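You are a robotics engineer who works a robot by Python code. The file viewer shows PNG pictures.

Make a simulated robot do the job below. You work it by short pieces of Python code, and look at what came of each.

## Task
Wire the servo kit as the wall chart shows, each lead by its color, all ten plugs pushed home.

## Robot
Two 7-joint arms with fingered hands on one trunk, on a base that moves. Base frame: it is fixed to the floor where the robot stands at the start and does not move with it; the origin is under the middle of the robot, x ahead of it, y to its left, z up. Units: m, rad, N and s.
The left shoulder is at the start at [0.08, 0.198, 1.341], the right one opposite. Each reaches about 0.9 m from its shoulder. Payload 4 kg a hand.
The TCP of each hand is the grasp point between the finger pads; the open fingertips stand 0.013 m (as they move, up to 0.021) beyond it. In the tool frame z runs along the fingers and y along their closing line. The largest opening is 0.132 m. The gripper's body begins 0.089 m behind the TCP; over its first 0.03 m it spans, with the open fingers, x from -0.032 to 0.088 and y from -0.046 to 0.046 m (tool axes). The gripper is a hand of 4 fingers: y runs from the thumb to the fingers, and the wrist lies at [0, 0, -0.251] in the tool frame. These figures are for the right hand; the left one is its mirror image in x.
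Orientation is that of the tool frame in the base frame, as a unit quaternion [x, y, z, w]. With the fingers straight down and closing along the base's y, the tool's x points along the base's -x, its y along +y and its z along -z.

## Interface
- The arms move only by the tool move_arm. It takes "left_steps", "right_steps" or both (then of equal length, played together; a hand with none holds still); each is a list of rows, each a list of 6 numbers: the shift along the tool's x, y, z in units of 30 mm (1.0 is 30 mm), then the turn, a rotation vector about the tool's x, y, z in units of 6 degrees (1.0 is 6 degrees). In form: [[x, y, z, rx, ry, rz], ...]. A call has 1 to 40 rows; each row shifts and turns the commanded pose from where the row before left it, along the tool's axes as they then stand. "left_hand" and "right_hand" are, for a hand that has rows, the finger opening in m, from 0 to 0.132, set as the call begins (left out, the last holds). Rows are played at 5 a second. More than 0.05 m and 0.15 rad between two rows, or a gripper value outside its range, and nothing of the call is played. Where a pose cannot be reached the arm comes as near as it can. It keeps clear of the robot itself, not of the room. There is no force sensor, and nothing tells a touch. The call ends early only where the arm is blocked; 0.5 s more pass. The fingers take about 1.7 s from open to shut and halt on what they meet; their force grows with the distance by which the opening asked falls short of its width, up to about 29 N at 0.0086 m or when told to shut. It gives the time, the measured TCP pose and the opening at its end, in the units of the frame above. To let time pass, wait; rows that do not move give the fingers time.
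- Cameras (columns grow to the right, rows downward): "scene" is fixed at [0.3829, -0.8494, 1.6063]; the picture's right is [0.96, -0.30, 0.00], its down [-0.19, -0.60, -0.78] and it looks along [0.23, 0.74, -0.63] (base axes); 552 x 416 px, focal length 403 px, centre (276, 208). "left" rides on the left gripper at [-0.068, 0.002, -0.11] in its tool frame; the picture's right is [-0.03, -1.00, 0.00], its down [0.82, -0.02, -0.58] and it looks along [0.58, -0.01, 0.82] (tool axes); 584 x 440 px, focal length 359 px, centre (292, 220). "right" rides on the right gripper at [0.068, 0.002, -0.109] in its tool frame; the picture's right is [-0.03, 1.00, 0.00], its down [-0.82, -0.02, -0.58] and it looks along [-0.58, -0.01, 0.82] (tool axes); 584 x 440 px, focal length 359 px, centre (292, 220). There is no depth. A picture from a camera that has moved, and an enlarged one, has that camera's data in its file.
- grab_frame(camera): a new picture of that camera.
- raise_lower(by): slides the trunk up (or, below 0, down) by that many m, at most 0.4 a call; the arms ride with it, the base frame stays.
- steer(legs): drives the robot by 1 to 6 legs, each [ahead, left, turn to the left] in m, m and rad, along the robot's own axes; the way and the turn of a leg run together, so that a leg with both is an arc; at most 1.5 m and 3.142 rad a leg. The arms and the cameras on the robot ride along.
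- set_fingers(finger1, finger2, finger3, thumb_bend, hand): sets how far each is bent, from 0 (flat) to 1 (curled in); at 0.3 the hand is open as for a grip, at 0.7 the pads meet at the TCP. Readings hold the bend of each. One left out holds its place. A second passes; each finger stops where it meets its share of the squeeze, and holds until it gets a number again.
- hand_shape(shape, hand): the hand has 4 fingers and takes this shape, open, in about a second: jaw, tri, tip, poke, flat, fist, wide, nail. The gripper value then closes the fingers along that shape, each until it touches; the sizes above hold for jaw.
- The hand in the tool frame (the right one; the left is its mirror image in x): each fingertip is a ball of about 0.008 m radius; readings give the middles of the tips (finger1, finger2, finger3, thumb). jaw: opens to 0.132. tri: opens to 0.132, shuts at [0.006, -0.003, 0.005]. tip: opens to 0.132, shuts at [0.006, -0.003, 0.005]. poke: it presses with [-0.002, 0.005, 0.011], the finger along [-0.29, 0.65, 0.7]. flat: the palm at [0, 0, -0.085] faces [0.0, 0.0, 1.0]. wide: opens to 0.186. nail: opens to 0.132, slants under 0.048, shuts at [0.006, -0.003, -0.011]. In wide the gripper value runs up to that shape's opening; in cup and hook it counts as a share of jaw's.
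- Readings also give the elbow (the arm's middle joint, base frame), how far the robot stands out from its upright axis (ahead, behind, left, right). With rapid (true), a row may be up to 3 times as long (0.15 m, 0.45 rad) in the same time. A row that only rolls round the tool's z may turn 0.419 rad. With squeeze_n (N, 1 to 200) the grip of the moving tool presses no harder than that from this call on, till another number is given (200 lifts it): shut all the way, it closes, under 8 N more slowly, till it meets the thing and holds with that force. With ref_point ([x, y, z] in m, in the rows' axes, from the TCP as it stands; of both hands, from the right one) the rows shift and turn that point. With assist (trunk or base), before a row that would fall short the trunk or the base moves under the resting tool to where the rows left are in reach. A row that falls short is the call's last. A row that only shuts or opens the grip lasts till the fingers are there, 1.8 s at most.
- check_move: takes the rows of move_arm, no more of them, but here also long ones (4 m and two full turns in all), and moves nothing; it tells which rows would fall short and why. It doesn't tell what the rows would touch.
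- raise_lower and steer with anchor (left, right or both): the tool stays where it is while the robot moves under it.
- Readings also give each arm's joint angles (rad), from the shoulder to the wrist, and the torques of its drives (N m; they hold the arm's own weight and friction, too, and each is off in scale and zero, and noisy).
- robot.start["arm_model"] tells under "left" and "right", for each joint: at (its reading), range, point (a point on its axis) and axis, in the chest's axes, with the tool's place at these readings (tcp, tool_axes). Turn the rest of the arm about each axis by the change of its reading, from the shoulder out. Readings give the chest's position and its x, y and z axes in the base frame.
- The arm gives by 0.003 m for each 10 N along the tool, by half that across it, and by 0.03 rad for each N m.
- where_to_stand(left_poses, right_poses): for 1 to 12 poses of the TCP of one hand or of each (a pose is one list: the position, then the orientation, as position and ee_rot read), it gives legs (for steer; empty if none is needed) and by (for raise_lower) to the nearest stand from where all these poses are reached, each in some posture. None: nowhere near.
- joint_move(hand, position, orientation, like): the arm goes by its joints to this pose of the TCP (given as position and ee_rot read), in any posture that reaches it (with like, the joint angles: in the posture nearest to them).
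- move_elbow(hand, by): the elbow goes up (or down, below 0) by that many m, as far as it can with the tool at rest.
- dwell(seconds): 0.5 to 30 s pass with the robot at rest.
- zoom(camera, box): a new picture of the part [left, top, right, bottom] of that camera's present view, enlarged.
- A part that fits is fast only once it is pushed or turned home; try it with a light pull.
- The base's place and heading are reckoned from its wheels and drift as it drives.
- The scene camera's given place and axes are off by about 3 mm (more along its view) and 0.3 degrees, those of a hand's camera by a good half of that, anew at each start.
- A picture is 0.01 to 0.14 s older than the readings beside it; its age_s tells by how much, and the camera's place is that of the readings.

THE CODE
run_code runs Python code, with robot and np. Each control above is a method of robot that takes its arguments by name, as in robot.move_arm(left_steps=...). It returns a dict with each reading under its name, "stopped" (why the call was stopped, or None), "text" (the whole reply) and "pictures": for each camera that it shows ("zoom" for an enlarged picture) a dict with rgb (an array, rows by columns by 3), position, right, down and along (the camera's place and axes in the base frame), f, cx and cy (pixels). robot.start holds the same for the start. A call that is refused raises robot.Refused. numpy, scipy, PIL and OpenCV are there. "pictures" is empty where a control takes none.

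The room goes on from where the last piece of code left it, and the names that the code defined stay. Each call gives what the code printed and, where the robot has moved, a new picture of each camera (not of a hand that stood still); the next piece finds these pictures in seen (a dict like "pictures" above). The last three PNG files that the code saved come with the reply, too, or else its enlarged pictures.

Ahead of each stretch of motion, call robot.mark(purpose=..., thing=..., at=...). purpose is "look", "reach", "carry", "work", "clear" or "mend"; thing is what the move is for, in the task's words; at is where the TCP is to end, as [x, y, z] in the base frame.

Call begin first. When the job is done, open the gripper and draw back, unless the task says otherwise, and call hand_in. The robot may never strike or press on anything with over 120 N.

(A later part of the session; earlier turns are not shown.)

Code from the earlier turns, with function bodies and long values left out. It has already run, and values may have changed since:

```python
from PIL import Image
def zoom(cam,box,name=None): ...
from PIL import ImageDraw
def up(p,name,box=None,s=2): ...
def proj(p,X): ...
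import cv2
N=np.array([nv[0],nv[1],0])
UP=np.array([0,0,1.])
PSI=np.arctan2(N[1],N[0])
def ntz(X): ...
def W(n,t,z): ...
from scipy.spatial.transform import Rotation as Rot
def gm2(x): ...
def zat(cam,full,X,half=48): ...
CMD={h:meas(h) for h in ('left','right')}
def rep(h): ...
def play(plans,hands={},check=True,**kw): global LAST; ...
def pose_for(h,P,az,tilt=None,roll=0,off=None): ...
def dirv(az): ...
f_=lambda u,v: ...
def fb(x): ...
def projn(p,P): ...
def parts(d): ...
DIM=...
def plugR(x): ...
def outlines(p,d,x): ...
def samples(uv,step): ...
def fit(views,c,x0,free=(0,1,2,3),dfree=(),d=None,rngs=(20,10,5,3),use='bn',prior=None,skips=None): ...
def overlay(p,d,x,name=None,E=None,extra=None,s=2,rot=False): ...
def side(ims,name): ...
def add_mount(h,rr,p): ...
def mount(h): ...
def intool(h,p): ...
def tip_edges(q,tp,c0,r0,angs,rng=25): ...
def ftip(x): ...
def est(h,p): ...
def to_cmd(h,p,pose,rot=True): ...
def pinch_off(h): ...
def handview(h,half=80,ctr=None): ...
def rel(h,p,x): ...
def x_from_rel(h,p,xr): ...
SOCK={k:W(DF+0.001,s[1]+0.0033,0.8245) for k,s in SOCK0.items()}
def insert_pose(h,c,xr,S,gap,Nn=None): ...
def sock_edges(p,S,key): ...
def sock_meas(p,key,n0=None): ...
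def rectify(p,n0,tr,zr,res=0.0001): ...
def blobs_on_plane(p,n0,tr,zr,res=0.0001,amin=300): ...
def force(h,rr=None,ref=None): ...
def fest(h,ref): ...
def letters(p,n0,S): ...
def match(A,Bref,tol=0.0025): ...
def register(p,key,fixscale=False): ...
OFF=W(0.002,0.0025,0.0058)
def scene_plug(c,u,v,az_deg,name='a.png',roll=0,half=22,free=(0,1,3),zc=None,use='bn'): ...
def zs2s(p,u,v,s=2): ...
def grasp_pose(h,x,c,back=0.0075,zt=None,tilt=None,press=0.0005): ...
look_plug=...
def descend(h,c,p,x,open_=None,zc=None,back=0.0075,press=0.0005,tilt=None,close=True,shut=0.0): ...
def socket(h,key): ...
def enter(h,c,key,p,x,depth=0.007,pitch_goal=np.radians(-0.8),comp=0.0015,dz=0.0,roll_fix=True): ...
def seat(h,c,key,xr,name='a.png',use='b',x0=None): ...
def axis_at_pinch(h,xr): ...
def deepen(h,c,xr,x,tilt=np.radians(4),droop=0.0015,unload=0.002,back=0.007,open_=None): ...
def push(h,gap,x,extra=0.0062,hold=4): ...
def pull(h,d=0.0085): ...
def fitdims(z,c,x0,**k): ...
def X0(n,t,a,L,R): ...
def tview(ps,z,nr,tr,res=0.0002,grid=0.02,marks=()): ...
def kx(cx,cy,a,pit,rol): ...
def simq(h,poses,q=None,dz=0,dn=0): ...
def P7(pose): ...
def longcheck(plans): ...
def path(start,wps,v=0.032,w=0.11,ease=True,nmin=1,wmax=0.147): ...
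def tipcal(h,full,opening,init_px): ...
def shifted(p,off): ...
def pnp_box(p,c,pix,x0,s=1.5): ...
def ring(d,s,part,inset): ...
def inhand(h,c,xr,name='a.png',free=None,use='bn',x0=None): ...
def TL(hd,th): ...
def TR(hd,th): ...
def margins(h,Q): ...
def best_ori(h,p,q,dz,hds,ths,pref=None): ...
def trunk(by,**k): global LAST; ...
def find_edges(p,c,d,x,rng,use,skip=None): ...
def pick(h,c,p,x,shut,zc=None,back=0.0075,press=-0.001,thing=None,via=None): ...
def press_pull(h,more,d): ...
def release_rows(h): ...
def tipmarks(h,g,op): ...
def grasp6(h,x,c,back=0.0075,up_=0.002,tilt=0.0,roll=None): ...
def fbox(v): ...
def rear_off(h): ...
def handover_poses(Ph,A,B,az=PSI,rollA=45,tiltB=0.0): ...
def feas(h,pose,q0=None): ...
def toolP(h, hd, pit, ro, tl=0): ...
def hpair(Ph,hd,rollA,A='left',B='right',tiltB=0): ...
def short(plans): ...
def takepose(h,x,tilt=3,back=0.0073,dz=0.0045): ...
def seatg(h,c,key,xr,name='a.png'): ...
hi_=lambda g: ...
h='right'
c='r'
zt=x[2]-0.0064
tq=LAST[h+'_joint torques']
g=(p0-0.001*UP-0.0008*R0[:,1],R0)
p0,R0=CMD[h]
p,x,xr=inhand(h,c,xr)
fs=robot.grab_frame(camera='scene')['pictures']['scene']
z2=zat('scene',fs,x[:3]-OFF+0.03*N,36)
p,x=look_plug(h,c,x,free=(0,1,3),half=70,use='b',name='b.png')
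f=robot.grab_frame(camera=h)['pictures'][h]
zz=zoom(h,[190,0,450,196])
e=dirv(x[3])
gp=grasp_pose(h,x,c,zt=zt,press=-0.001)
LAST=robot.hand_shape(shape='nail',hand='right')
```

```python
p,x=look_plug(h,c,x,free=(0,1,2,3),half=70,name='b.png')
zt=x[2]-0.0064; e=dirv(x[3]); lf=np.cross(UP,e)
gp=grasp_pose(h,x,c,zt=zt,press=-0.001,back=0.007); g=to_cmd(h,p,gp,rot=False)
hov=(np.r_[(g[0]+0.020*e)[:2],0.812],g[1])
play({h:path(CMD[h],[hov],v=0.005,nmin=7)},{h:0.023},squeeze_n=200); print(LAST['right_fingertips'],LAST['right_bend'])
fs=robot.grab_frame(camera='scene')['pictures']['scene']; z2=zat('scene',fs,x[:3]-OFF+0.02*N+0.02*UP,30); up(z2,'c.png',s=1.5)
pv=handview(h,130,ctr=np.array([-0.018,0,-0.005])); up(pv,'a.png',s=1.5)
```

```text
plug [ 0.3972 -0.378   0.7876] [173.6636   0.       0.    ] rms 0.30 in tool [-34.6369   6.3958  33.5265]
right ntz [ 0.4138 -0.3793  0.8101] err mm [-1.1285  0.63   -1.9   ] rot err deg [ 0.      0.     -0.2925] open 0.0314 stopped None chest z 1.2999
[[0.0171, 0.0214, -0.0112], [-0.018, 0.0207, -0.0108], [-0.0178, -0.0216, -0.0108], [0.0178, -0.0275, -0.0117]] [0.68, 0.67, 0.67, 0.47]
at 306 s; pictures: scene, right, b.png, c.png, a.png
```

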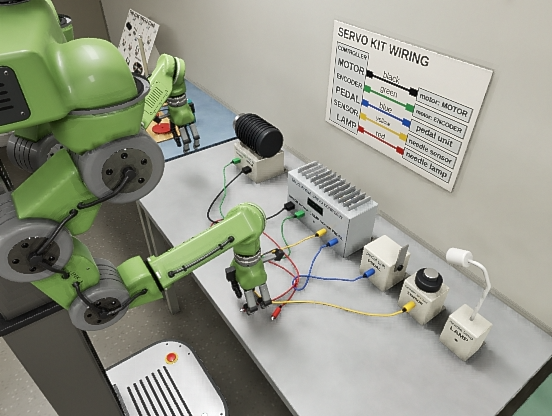

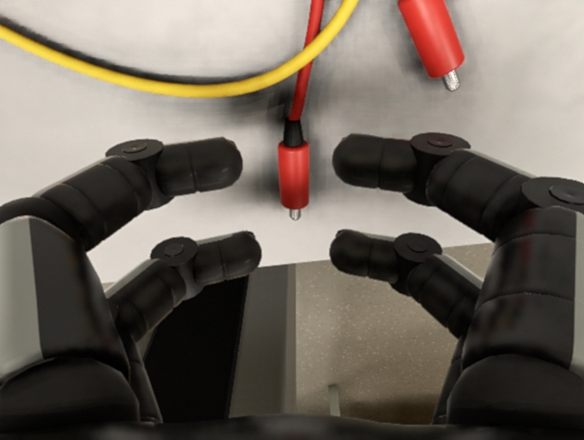

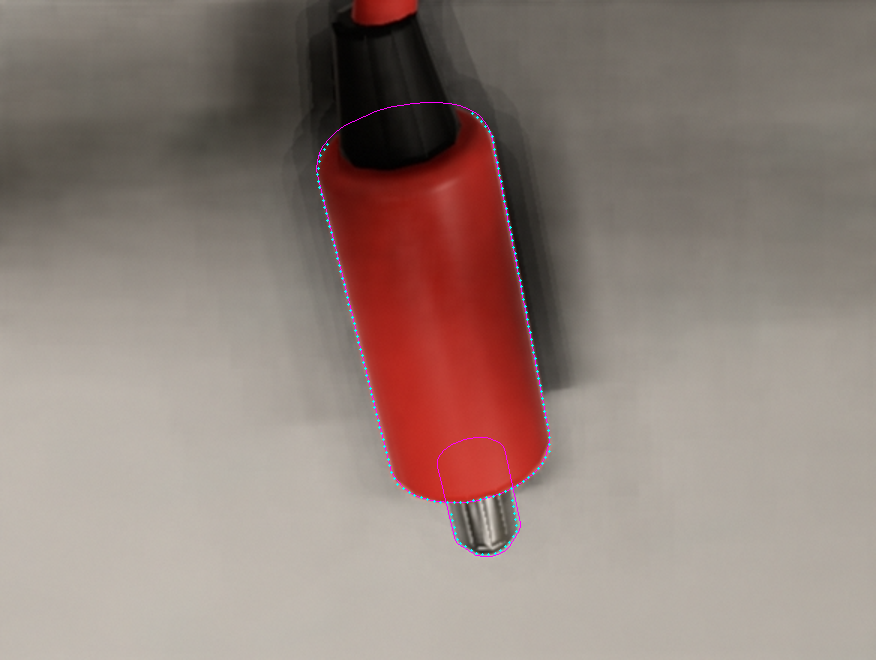

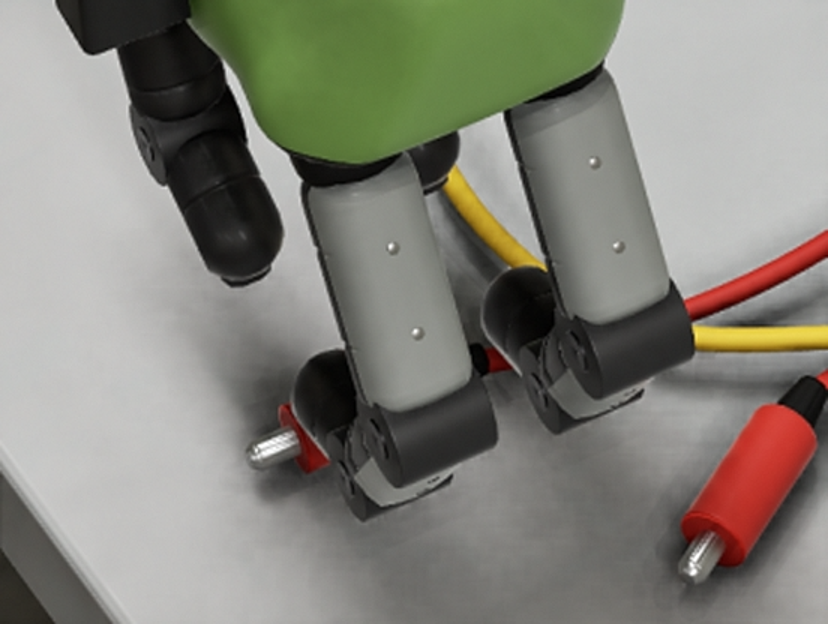

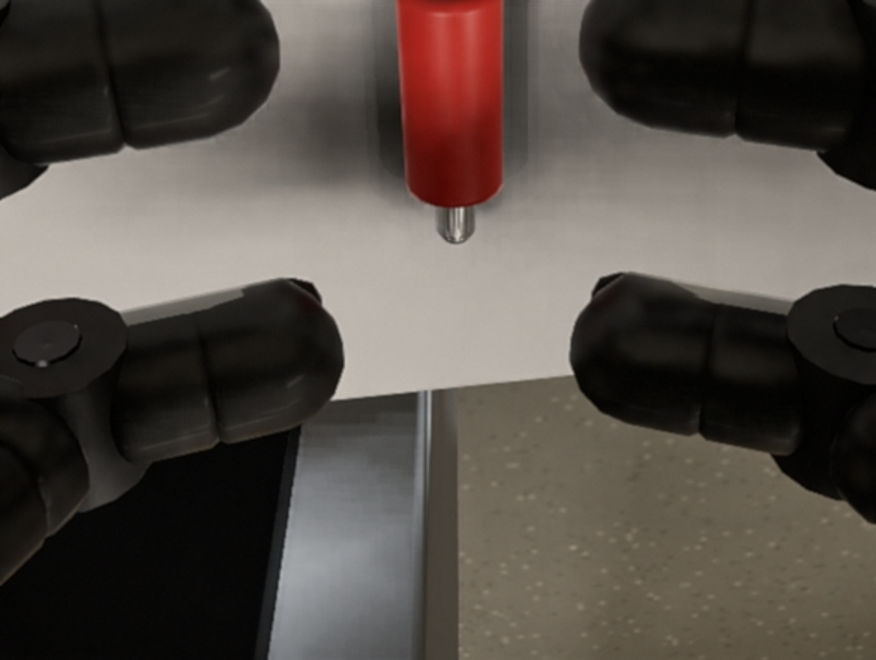

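```python
p,x=look_plug(h,c,x,free=(0,1,2,3),half=70,name='b.png')
e=dirv(x[3]); lf=np.cross(UP,e)
gp=grasp_pose(h,x,c,zt=zt,press=-0.001,back=0.0075); g=to_cmd(h,p,gp,rot=False)
g=(np.r_[g[0][:2],0.7762],g[1]); g0=(g[0]+0.020*e+0.0025*UP,g[1]); print(ntz(g[0]))
robot.mark(purpose='reach',thing='first red plug',at=[float(a) for a in g[0]])
tq=LAST[h+'_joint torques']
pl=path(CMD[h],[g0],v=0.011,w=0.05)+path(g0,[(g[0]+0.004*e+0.0015*UP,g[1]),g],v=0.007,ease=False)
msg=short({h:pl}); print(msg)
def hv2(h,half=100): return handview(h,half,ctr=np.array([-0.020,0,-0.008]))
if 'short' not in msg:
    play({h:pl},{h:0.023}); print(fest(h,tq),LAST[h+'_fingertips'])
    p=hv2(h); x1,_=fit([p],c,x,free=(0,1,3),rngs=(30,20,10),use='b'); x1,_=fit([p],c,x1,free=(0,1,2,3),rngs=(8,5,3)); overlay(p,DIM[c],x1,'a.png',fit.E[0],s=1.5)
    xr=rel(h,p,x1); print(ntz(x1[:3]),np.degrees(x1[3]-PSI),fit.rms,axis_at_pinch(h,xr),xr[1][:,0])
```

```text
plug [ 0.3974 -0.3788  0.7874] [173.6435   0.       0.    ] rms 0.21 in tool [-18.8309   0.0485  24.13  ]
[ 0.4347 -0.3822  0.7762]
every row is in reach
right ntz [ 0.4351 -0.3813  0.7769] err mm [0.4392 0.8106 0.7   ] rot err deg [-0.1119  0.0245 -0.2724] open 0.0222 stopped None chest z 1.2957
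[ 1.5355 -0.0597 -2.5241] [[0.0178, 0.0193, -0.0116], [-0.0185, 0.0192, -0.0111], [-0.0182, -0.0184, -0.0121], [0.0181, -0.0181, -0.0111]]
[ 0.3966 -0.3783  0.7871] 173.7905922978822 0.19716937981638694 (array([-0.018 , -0.0002, -0.0092]), np.float64(0.021827049288630076)) [-1.      0.0066  0.0036]
at 307 s; pictures: scene, right, b.png, a.png
```

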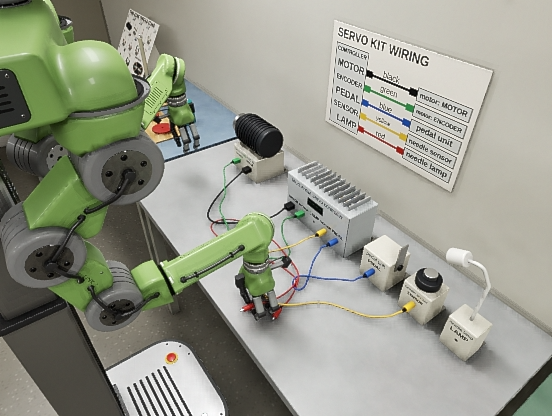

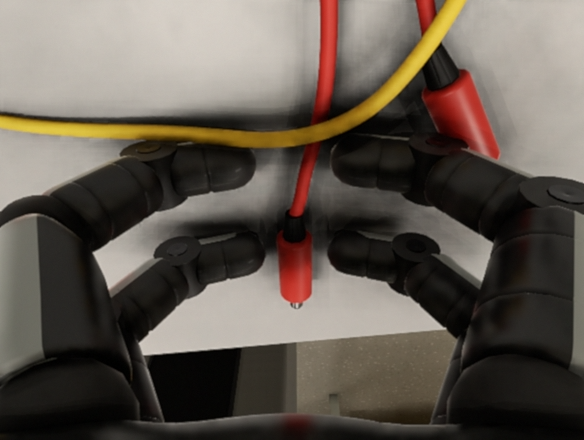

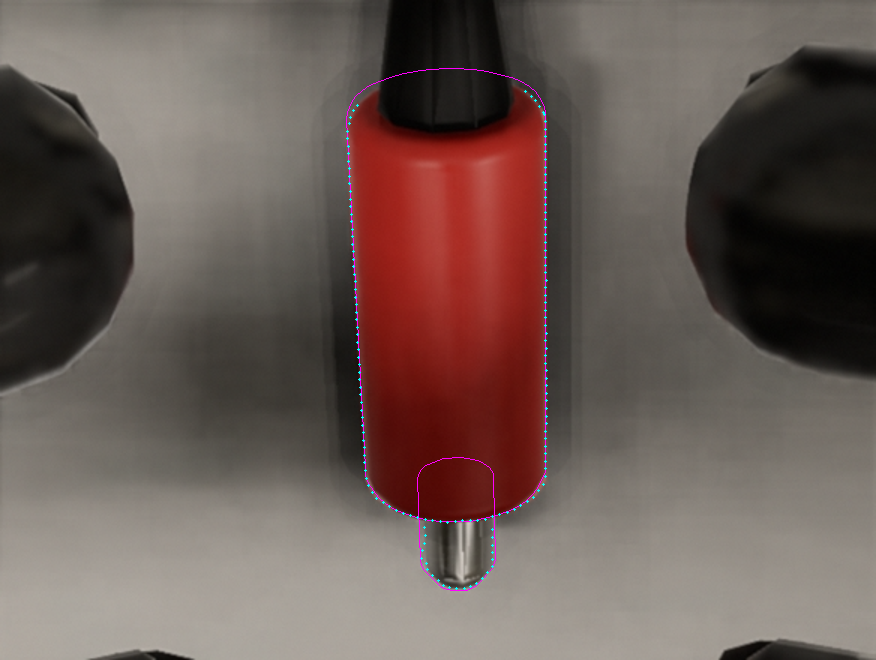

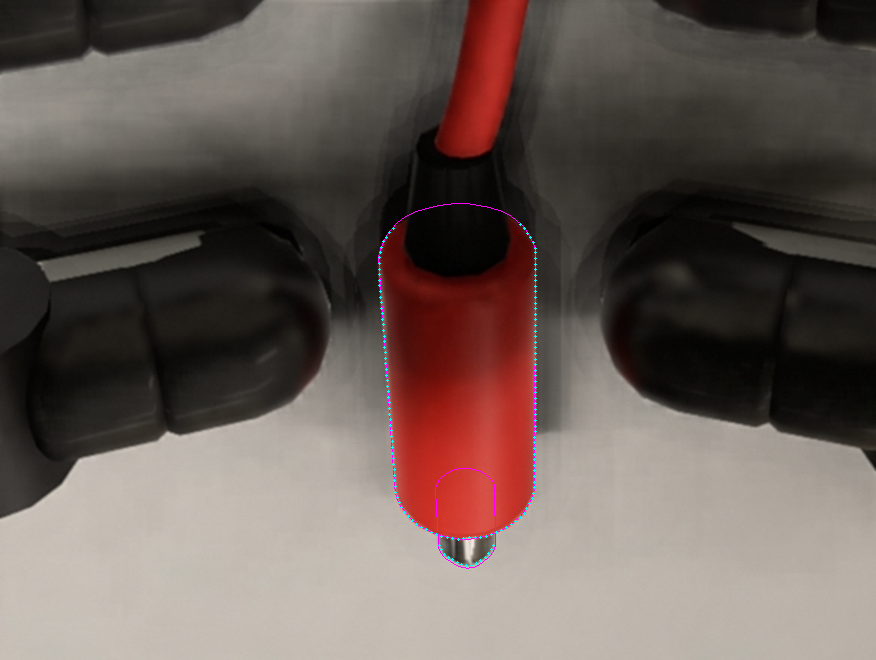

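```python
x=x1; p0,R0=CMD[h]; g=(p0-0.0008*UP,R0)
play({h:[g]*5},{h:0.005},squeeze_n=6); print(fest(h,tq),LAST[h+'_fingertips'])
def inhand2(h,x,name='a.png',free=(0,1,2,3,4),use='bn'):
    p=hv2(h); x,_=fit([p],'r',x,free=(0,1,3),rngs=(25,12),use='b'); x,_=fit([p],'r',x,free=(0,1,2,3),rngs=(8,5),use='b'); x,_=fit([p],'r',x,free=free,rngs=(5,3),use=use); overlay(p,DIM['r'],x,name,fit.E[0],s=1.5)
    xr=rel(h,p,x); print('plug',ntz(x[:3]),np.degrees([x[3]-PSI,x[4]]),'rms %.2f'%fit.rms,'in tool',xr[0]*1000,xr[1][:,0],axis_at_pinch(h,xr)); return p,x,xr
p,x,xr=inhand2(h,x)
```

```text
right ntz [ 0.4355 -0.3802  0.7769] err mm [0.8167 1.9497 1.5   ] rot err deg [ 0.      0.     -0.2724] open 0.0067 stopped None chest z 1.2957
[ 0.2493 -0.1414 -2.2749] [[0.0182, 0.0077, -0.0118], [-0.018, 0.0119, -0.0108], [-0.019, -0.0122, -0.0113], [0.0178, -0.0101, -0.0123]]
plug [ 0.3976 -0.378   0.7866] [178.4425   1.7711] rms 0.27 in tool [-40.124    1.7851  -9.306 ] [-0.9955  0.088   0.034 ] (array([-0.018 , -0.0002, -0.0101]), np.float64(0.022223052035244575))
at 309 s; pictures: scene, right, a.png
```

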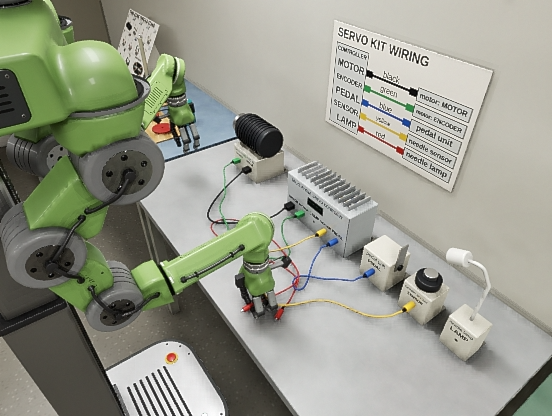

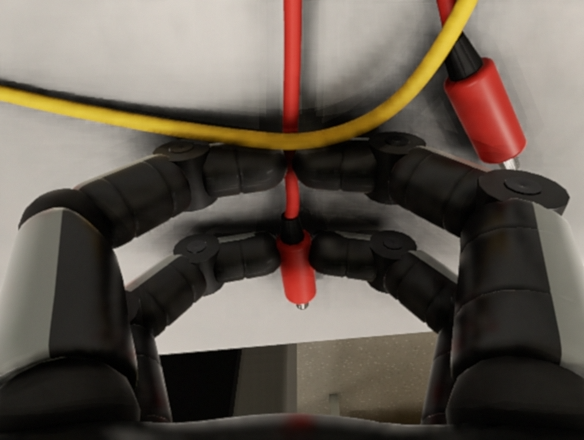

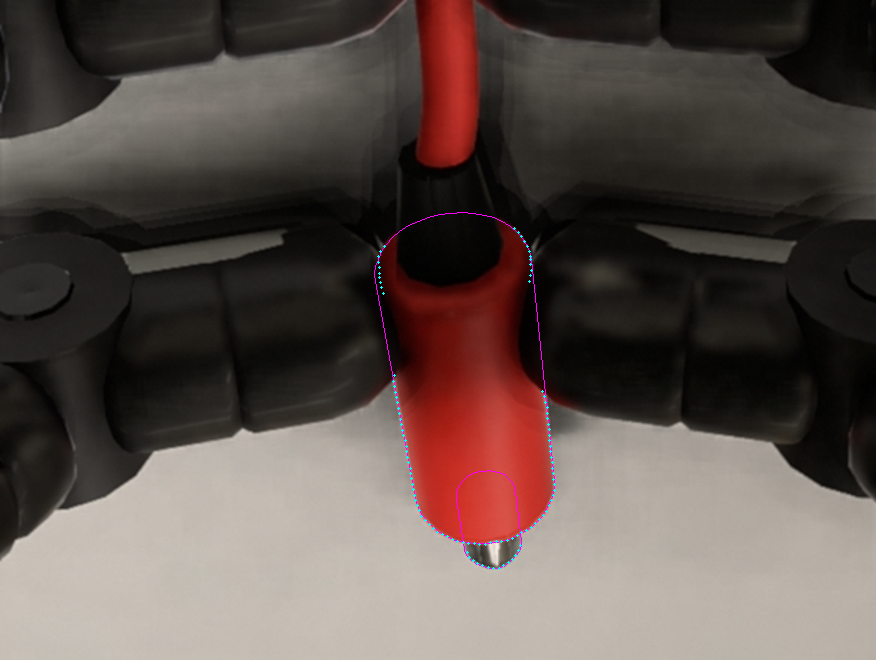

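```python
p0,R0=CMD[h]
robot.mark(purpose='carry',thing='first red plug to the controller LAMP socket',at=[float(a) for a in SOCK['cLAM']-0.065*N])
play({h:[(p0+UP*z_,R0) for z_ in (0.005,0.013,0.021,0.029,0.037)]},{h:0.005},squeeze_n=10); print(fest(h,tq),LAST[h+'_fingertips'])
p=hv2(h); p,x,xr=inhand2(h,x_from_rel(h,p,xr))
fs=robot.grab_frame(camera='scene')['pictures']['scene']; z2=zat('scene',fs,x[:3]-OFF+0.05*N,46); up(z2,'c.png',s=1.5)
```

```text
right ntz [ 0.4357 -0.3799  0.8119] err mm [ 1.006  2.203 -0.5  ] rot err deg [-0.0245 -0.1119 -0.2724] open 0.0053 stopped None chest z 1.2957
[-0.1309 -0.2783  1.4249] [[0.0179, 0.0081, -0.0114], [-0.0184, 0.0124, -0.0098], [-0.018, -0.013, -0.0104], [0.0178, -0.0097, -0.0114]]
plug [ 0.3961 -0.3786  0.8183] [-181.0891    3.5073] rms 0.34 in tool [-40.8404   1.8926  -6.0839] [-0.9935  0.0961  0.0617] (array([-0.018 , -0.0003, -0.0075]), np.float64(0.022990810679767822))
at 311 s; pictures: scene, right, a.png, c.png
```

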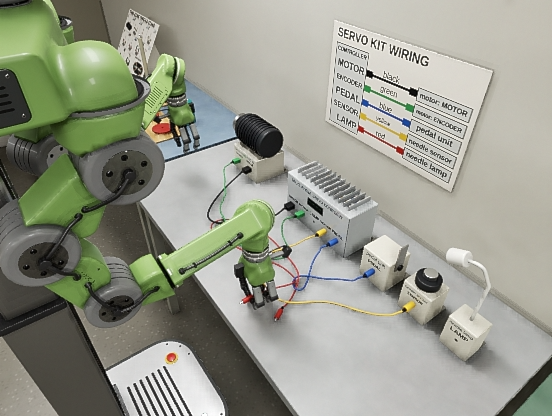

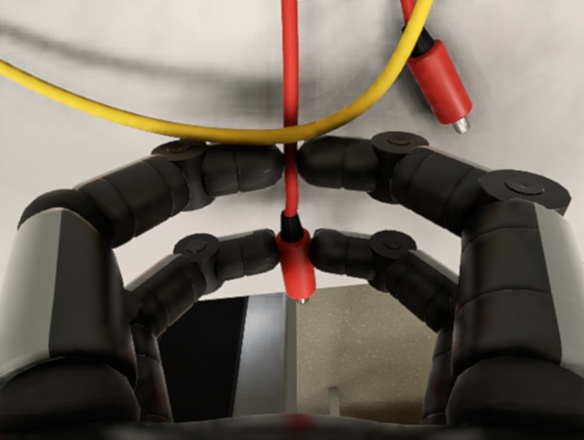

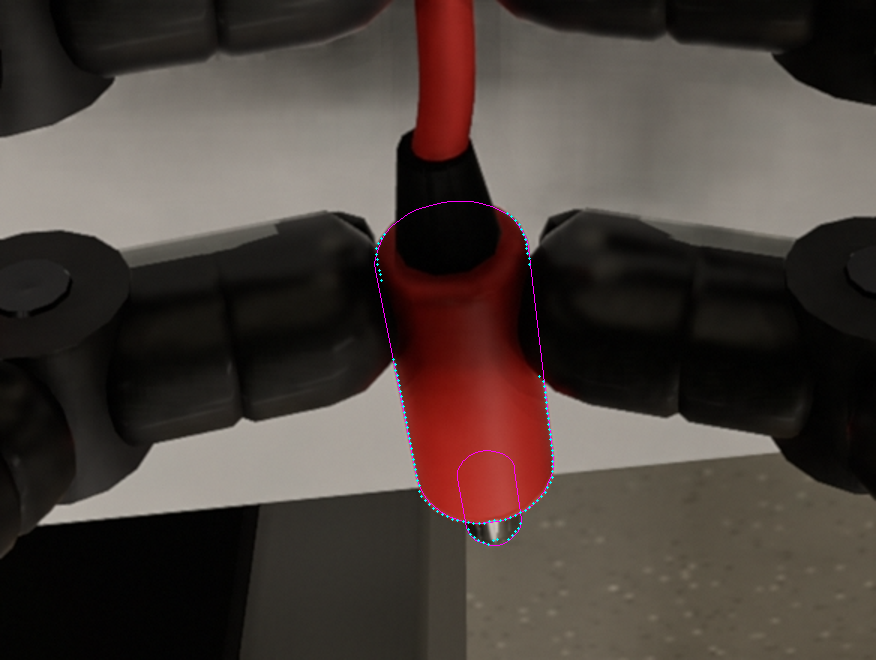

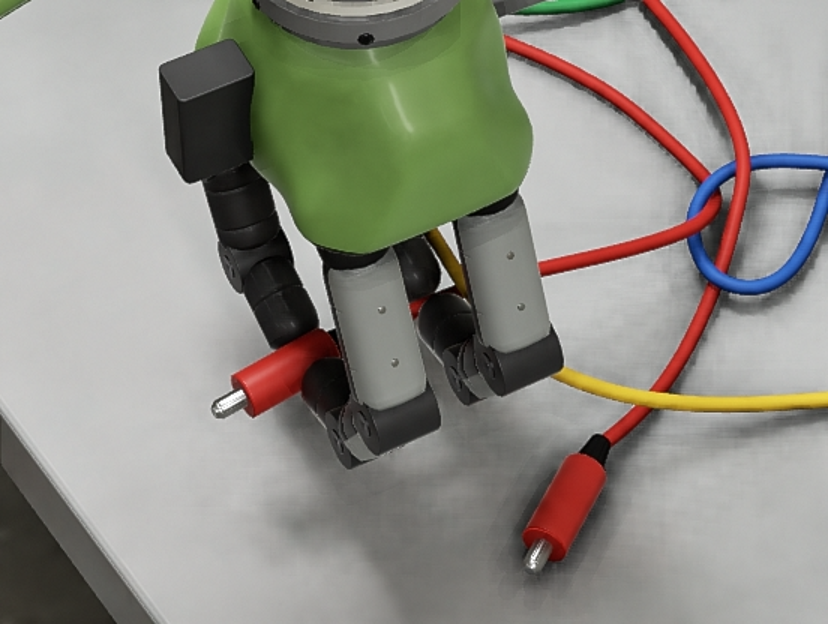

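```python
f=robot.grab_frame(camera=h)['pictures'][h]; ft=intool(h,f)
zl=zoom(h,[0,110,292,330]); zr=zoom(h,[292,110,584,330]); zlt,zrt=intool(h,zl),intool(h,zr)
def planeview(ps,x0,yr=(-0.075,0.075),zr_=(-0.06,0.01),res=0.00012):
    ys=np.arange(*yr,res); zs=np.arange(*zr_,res); Zg,Yg=np.meshgrid(zs,ys,indexing='ij'); P=np.stack([np.full_like(Zg,x0),Yg,Zg],-1); out=np.zeros(Zg.shape+(3,),'uint8')
    for p_ in ps:
        uv=projn(p_,P);u,v_=uv[...,0],uv[...,1]; img=np.asarray(p_['rgb']).astype(float); img=(255*(img/255)**0.6).astype('uint8')
        ok=(u>1)&(v_>1)&(u<img.shape[1]-2)&(v_<img.shape[0]-2); out[ok]=cv2.remap(img,(u-.5).astype('float32'),(v_-.5).astype('float32'),cv2.INTER_CUBIC)[ok]
    im=Image.fromarray(out); dr=ImageDraw.Draw(im); px=lambda y,z:((y-yr[0])/res,(z-zr_[0])/res)
    return im,dr,px
im,dr,px=planeview([ft,zlt,zrt],0.025)
za=-0.0075
for yc,r_ in ((0,0.0064),(-0.05,0.0079)): dr.ellipse([*px(yc-r_,za-r_),*px(yc+r_,za+r_)],outline=(255,0,255))
dr.rectangle([*px(0.05-0.0079,za-0.0074),*px(0.05+0.0079,za+0.0074)],outline=(0,255,0))
for tp in LAST[h+'_fingertips']: dr.ellipse([*px(tp[1]-.008,tp[2]-.008),*px(tp[1]+.008,tp[2]+.008)],outline=(0,200,255))
im.save('b.png')
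```

```text
at 311 s; pictures: b.png
```

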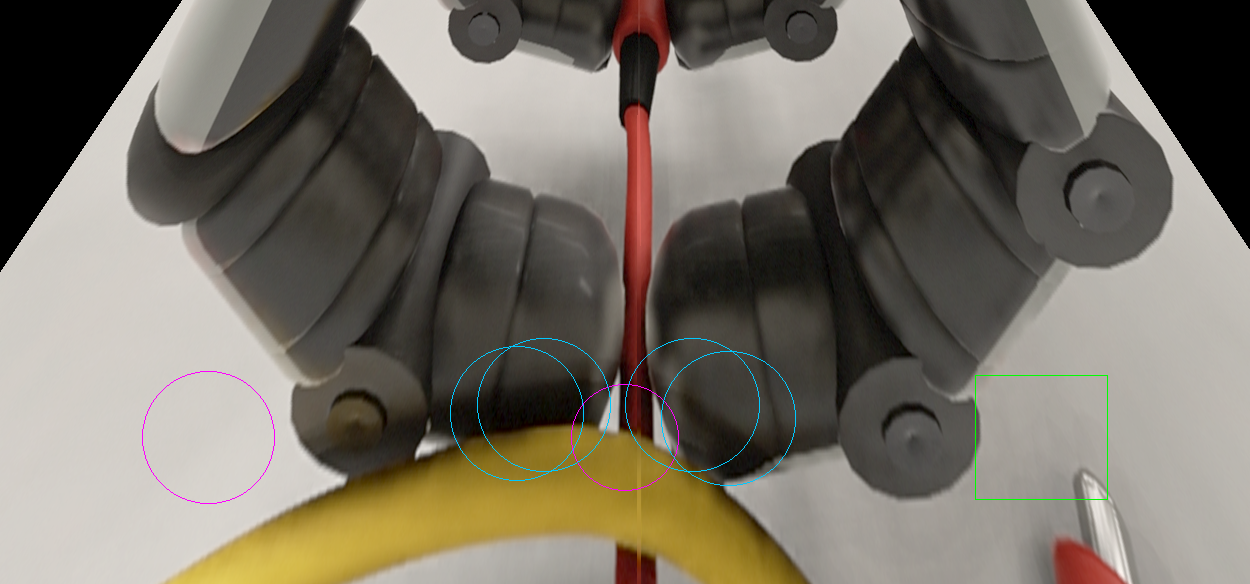

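```python
key='cLAM'
def ins_r(h,xr,key,gap,roll=0.0):
    S=SOCK[key]; P_,R_=insert_pose(h,'r',xr,S,gap); Q=Rot.from_rotvec(N*np.radians(roll)).as_matrix(); return (S+Q@(P_-S),Q@R_)
tg=ins_r(h,xr,key,0.0086+0.020,roll=3); print(ntz(tg[0]),ntz(tg[1][:,2]),ntz(tg[1][:,0]))
wps=[(W(0.445,-0.335,0.84),TR(140,0)),(W(0.485,-0.26,0.862),TR(90,0)),(W(0.565,-0.228,0.862),TR(35,2)),(tg[0]-0.02*N+0.016*UP,tg[1]),tg]
pl=path(CMD[h],wps,v=0.022,w=0.125)
print(len(pl),margins(h,simq(h,pl))); msg=short({h:pl}); print(msg)
k_=int(np.argmin([np.linalg.norm(a[0]-wps[2][0]) for a in pl])); print(k_)
```

```text
[ 0.6513 -0.2482  0.8157] [ 0.0617  0.0463 -0.997 ] [-0.9935  0.099  -0.0569]
31 (array([1.48, 0.2 , 0.53, 0.93, 0.51, 0.15, 0.81]), np.float64(0.2))
every row is in reach
21
at 311 s; pictures: scene
```

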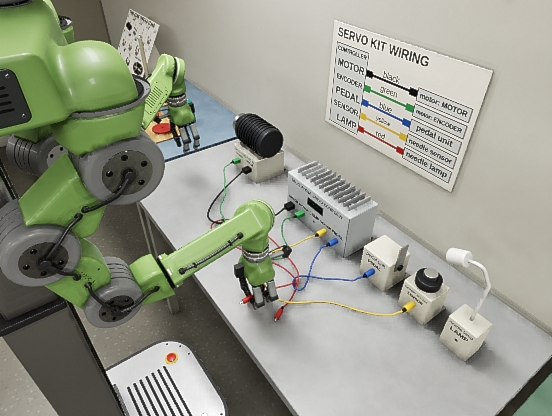

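```python
robot.mark(purpose='carry',thing='first red plug to the controller LAMP socket',at=[float(a) for a in tg[0]])
play({h:pl[:22]})
p=hv2(h); p,x,xr=inhand2(h,x_from_rel(h,p,xr))
z1=zoom('scene',[215,215,355,320]); up(z1,'c.png',s=2)
```

```text
right ntz [ 0.5667 -0.2273  0.8624] err mm [-1.0323  0.8127  0.4787] rot err deg [-0.1041  0.1118 -0.1396] open 0.0053 stopped None chest z 1.2996
plug [ 0.5976 -0.2024  0.8664] [38.8924  2.218 ] rms 0.45 in tool [-41.6018   1.9691  -4.1048] [-0.9923  0.0994  0.0736] (array([-0.018 , -0.0004, -0.0059]), np.float64(0.023784351466371513))
at 318 s; pictures: scene, right, a.png, c.png
```

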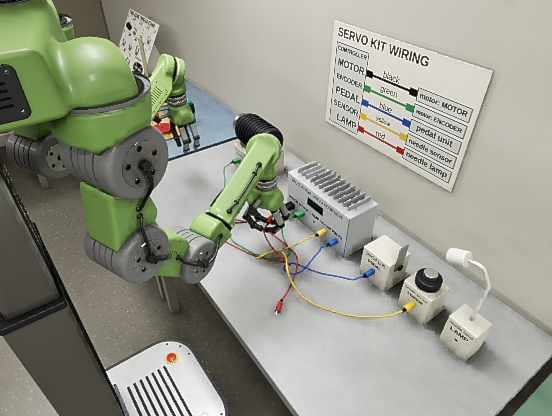

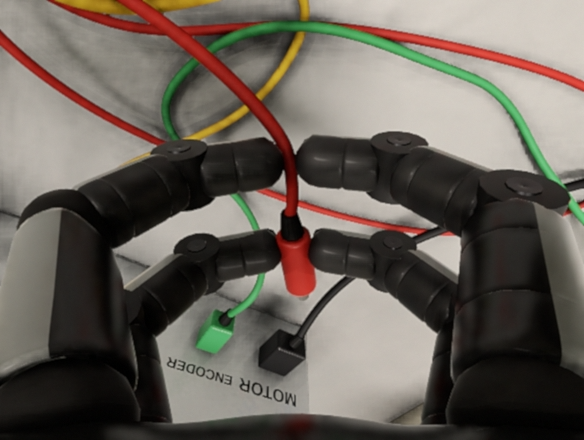

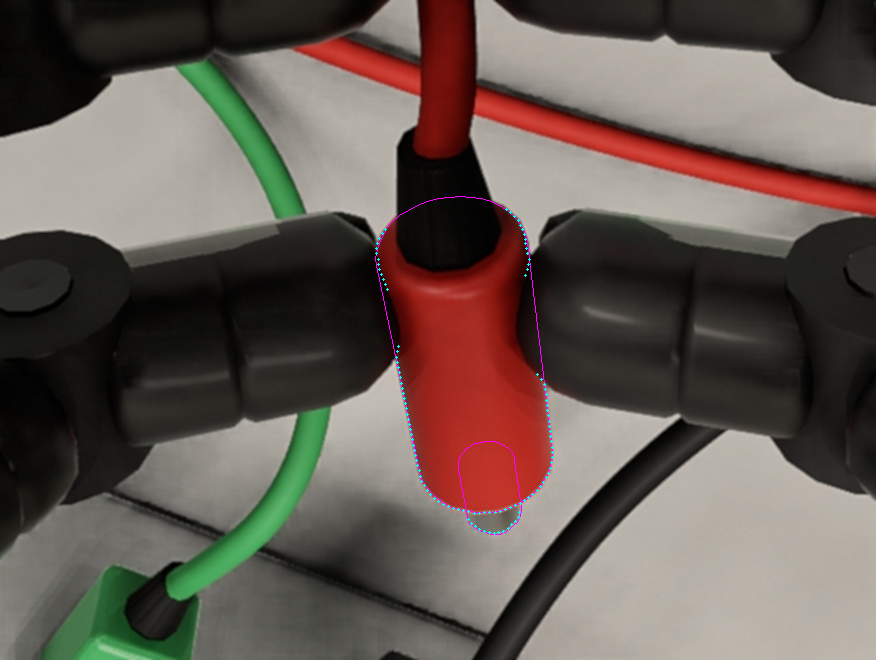

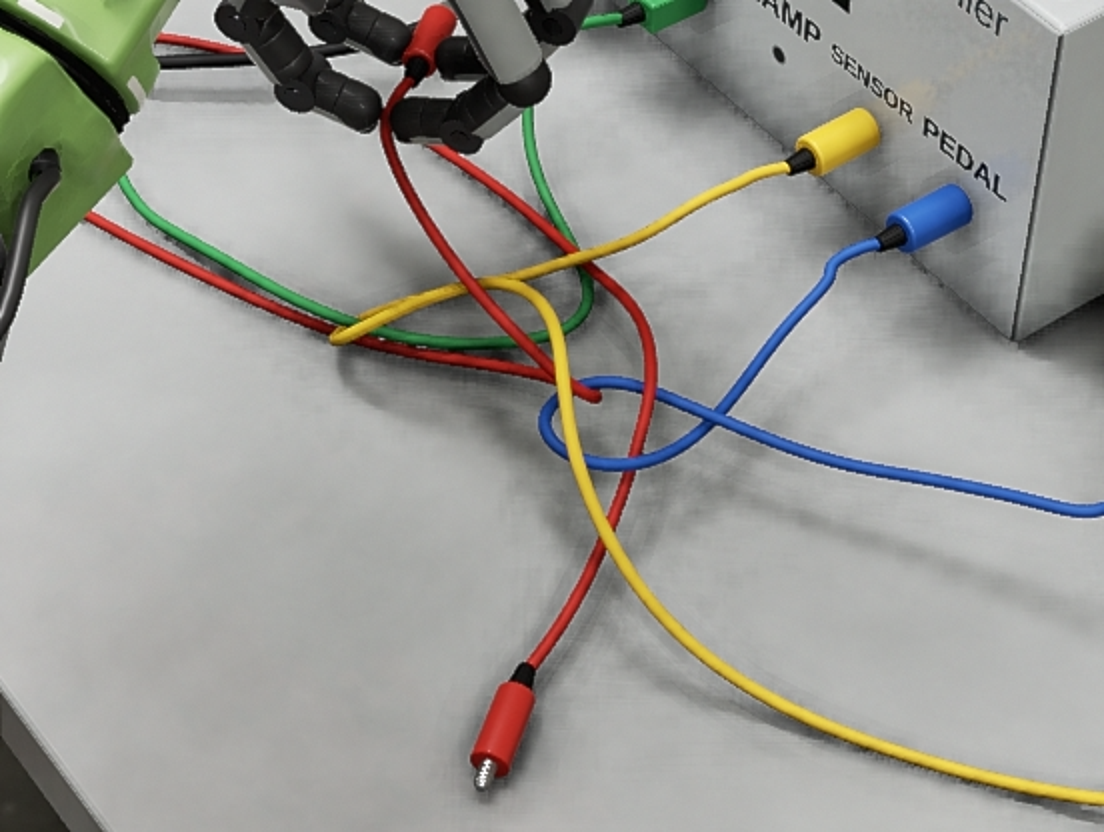

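```python
tg=ins_r(h,xr,key,0.0086+0.020,roll=3)
pl=path(CMD[h],[(tg[0]-0.02*N+0.016*UP,tg[1]),tg],v=0.022,w=0.125)
play({h:pl},{h:0.005},squeeze_n=7)
p=hv2(h); p,x,xr=inhand2(h,x_from_rel(h,p,xr))
f=robot.grab_frame(camera=h)['pictures'][h]; z=zat(h,f,SOCK[key]+0.007*UP,100); print(proj(z,SOCK[key])); up(z,'b.png',s=1.3)
try: S=socket(h,key); print(ntz(S-x[:3])*1000)
except Exception as ex: print('socket failed',ex)
```

```text
right ntz [ 0.6504 -0.2463  0.8164] err mm [-0.0875  1.8233 -0.7504] rot err deg [ 0.1015 -0.224   0.2324] open 0.0053 stopped None chest z 1.2996
plug [ 0.689  -0.2479  0.8199] [0.1702 3.5041] rms 0.32 in tool [-40.3785   2.0341  -0.9231] [-0.985   0.106   0.1361] (array([-0.018 , -0.0004, -0.004 ]), np.float64(0.022719290764406323))
[290.8798 181.9811]
cLAM socket [ 0.7209 -0.251   0.8233] size [6.6815 6.5442] letters 3 of 8 k 1.0039 k_disc 0.9841 res 0.07177674903484323
[31.8525 -3.1319  3.4364]
at 324 s; pictures: scene, right, a.png, b.png
```

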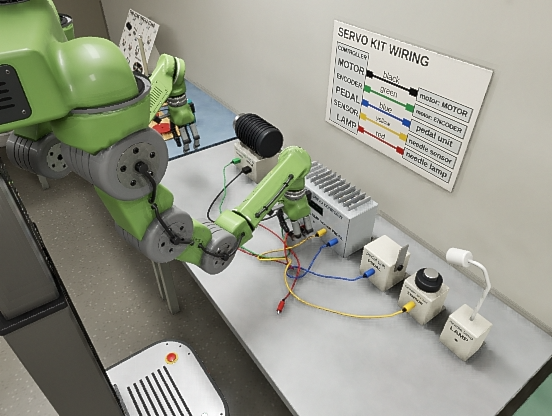

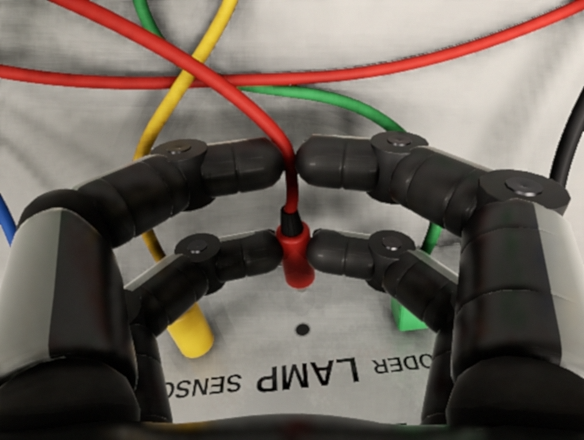

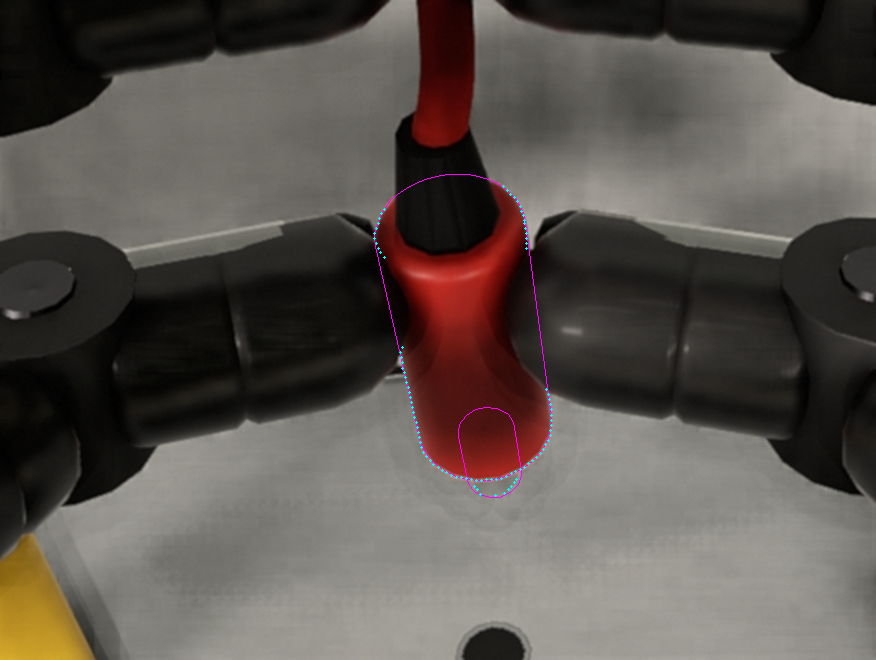

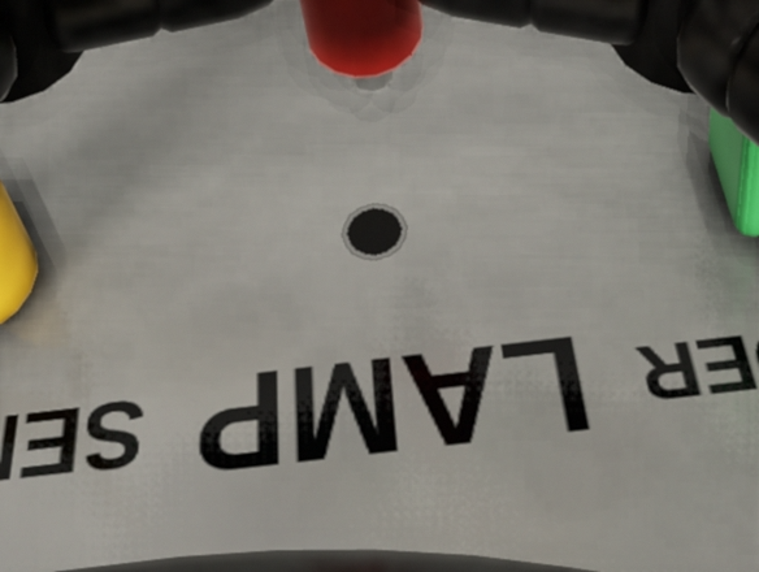

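```python
p=hv2(h); p,x,xr=inhand2(h,x,name='b.png')
A,s_=axis_at_pinch(h,xr)
if fit.rms<0.6 and A[2]<0.001:
    tq0=LAST[h+'_joint torques']
    S=SOCK[key]; Rp=plugR(x); tip=x[:3]+Rp[:,0]*DIM[c]['ln']; P,R=est(h,p); p0,R0=CMD[h]
    goal=Rot.from_euler('ZY',[PSI,np.radians(1.0)]).apply([1,0,0]); ax=np.cross(Rp[:,0],goal); Q=Rot.from_rotvec(ax).as_matrix()
    dist=(S-tip)@N; lat=S-tip-N*dist+0.0004*UP; base=p0+(tip+Q@(P-tip)-P)+lat; print('lat',ntz(lat)*1000,'dist',dist)
    pl=[((p0+base)/2+N*dist*0.25,Q@R0),(base+N*dist*0.6,Q@R0),(base+N*(dist-0.003),Q@R0),(base+N*(dist+0.001),Q@R0),(base+N*(dist+0.0045),Q@R0),(base+N*(dist+0.007),Q@R0)]
    robot.mark(purpose='work',thing='first red plug into the controller LAMP socket',at=[float(a) for a in pl[-1][0]])
    play({h:pl}); print(fest(h,tq0))
    p=hv2(h); p,x,xr=inhand2(h,x_from_rel(h,p,xr))
    f=robot.grab_frame(camera=h)['pictures'][h]; S,nl,e_=register(zat(h,f,SOCK[key]+0.014*UP,100),key); print(ntz(S),nl,e_,ntz(S-x[:3])*1000)
```

```text
plug [ 0.6886 -0.2481  0.8195] [-0.2933  4.3019] rms 0.33 in tool [-39.9367   1.7796  -0.7314] [-0.984   0.0972  0.1495] (array([-0.018 , -0.0004, -0.0041]), np.float64(0.02229388147757866))
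lat [-0.     -2.8597  4.8263] dist 0.023641513152777557
right ntz [ 0.6801 -0.2495  0.8204] err mm [-1.2678  1.7231  1.1993] rot err deg [-0.1106 -0.1637 -0.2328] open 0.0052 stopped None chest z 1.2996
[ 1.2656 -0.5219  0.254 ]
plug [ 0.7128 -0.2508  0.8249] [-0.1321 -1.6052] rms 0.34 in tool [-34.3681   1.2747  -0.9357] [-0.9897  0.0948  0.1072] (array([-0.018 , -0.0003, -0.0027]), np.float64(0.016538245384461067))
[ 0.7211 -0.2508  0.8242] 6 0.06590763035068531 [ 8.2552 -0.0368 -0.7366]
at 326 s; pictures: scene, right, b.png, a.png
```

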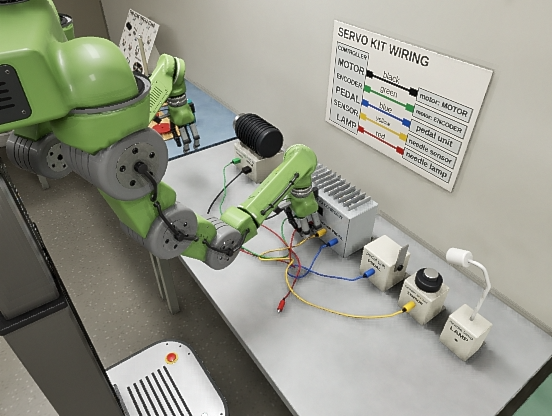

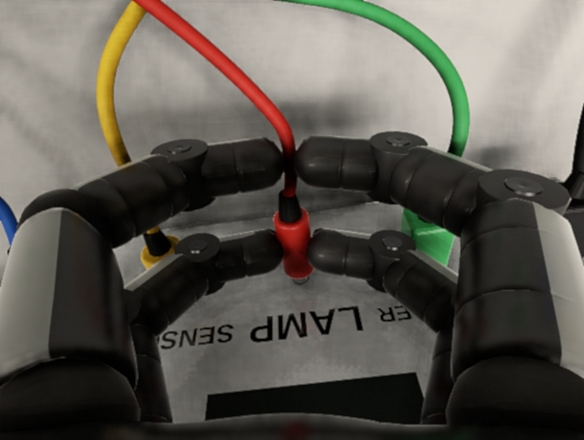

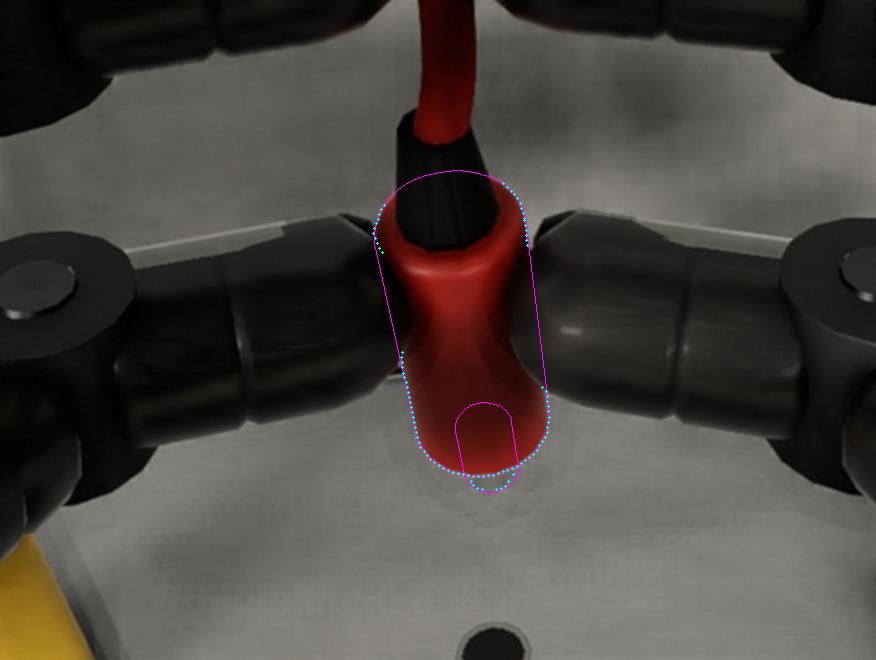

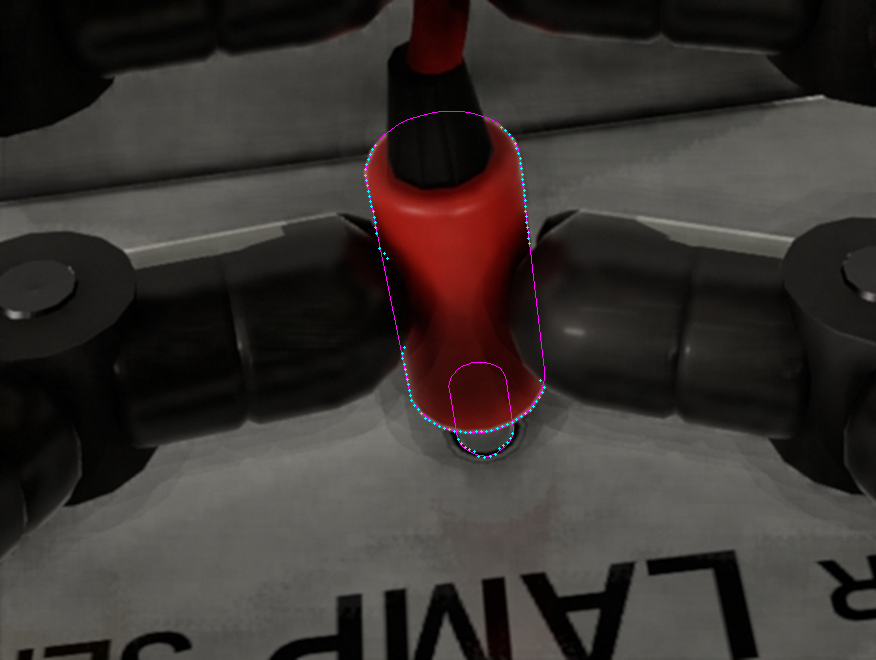

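```python
z=zoom(h,[270,250,334,298]); im=np.asarray(z['rgb']).astype(float); Image.fromarray((255*(im/255)**0.5).astype('uint8')).resize((1168,876),Image.BICUBIC).save('b.png')
z_=zoom(h,[240,130,350,300]); im=np.asarray(z_['rgb']).astype(float); Image.fromarray((255*(im/255)**0.5).astype('uint8')).resize((1168,880),Image.BICUBIC).save('a.png')
fs=robot.grab_frame(camera='scene')['pictures']['scene']; z2=zat('scene',fs,SOCK[key]-OFF-0.03*N,20); im=np.asarray(z2['rgb']).astype(float); Image.fromarray((255*(im/255)**0.6).astype('uint8')).resize((1104,832),Image.BICUBIC).save('c.png')
p=hv2(h); p,x,xr=inhand2(h,x,name=None) if False else (p,x,xr)
x2,_=fit([p],'r',x,free=(0,1,2,3,4),rngs=(5,3),use='b'); print(ntz(x2[:3]),np.degrees([x2[3]-PSI,x2[4]]),axis_at_pinch(h,rel(h,p,x2)))
```

```text
[ 0.7129 -0.2508  0.8249] [-0.115  -1.9085] (array([-0.018 , -0.0003, -0.0026]), np.float64(0.016642437026855972))
at 326 s; pictures: b.png, a.png, c.png
```

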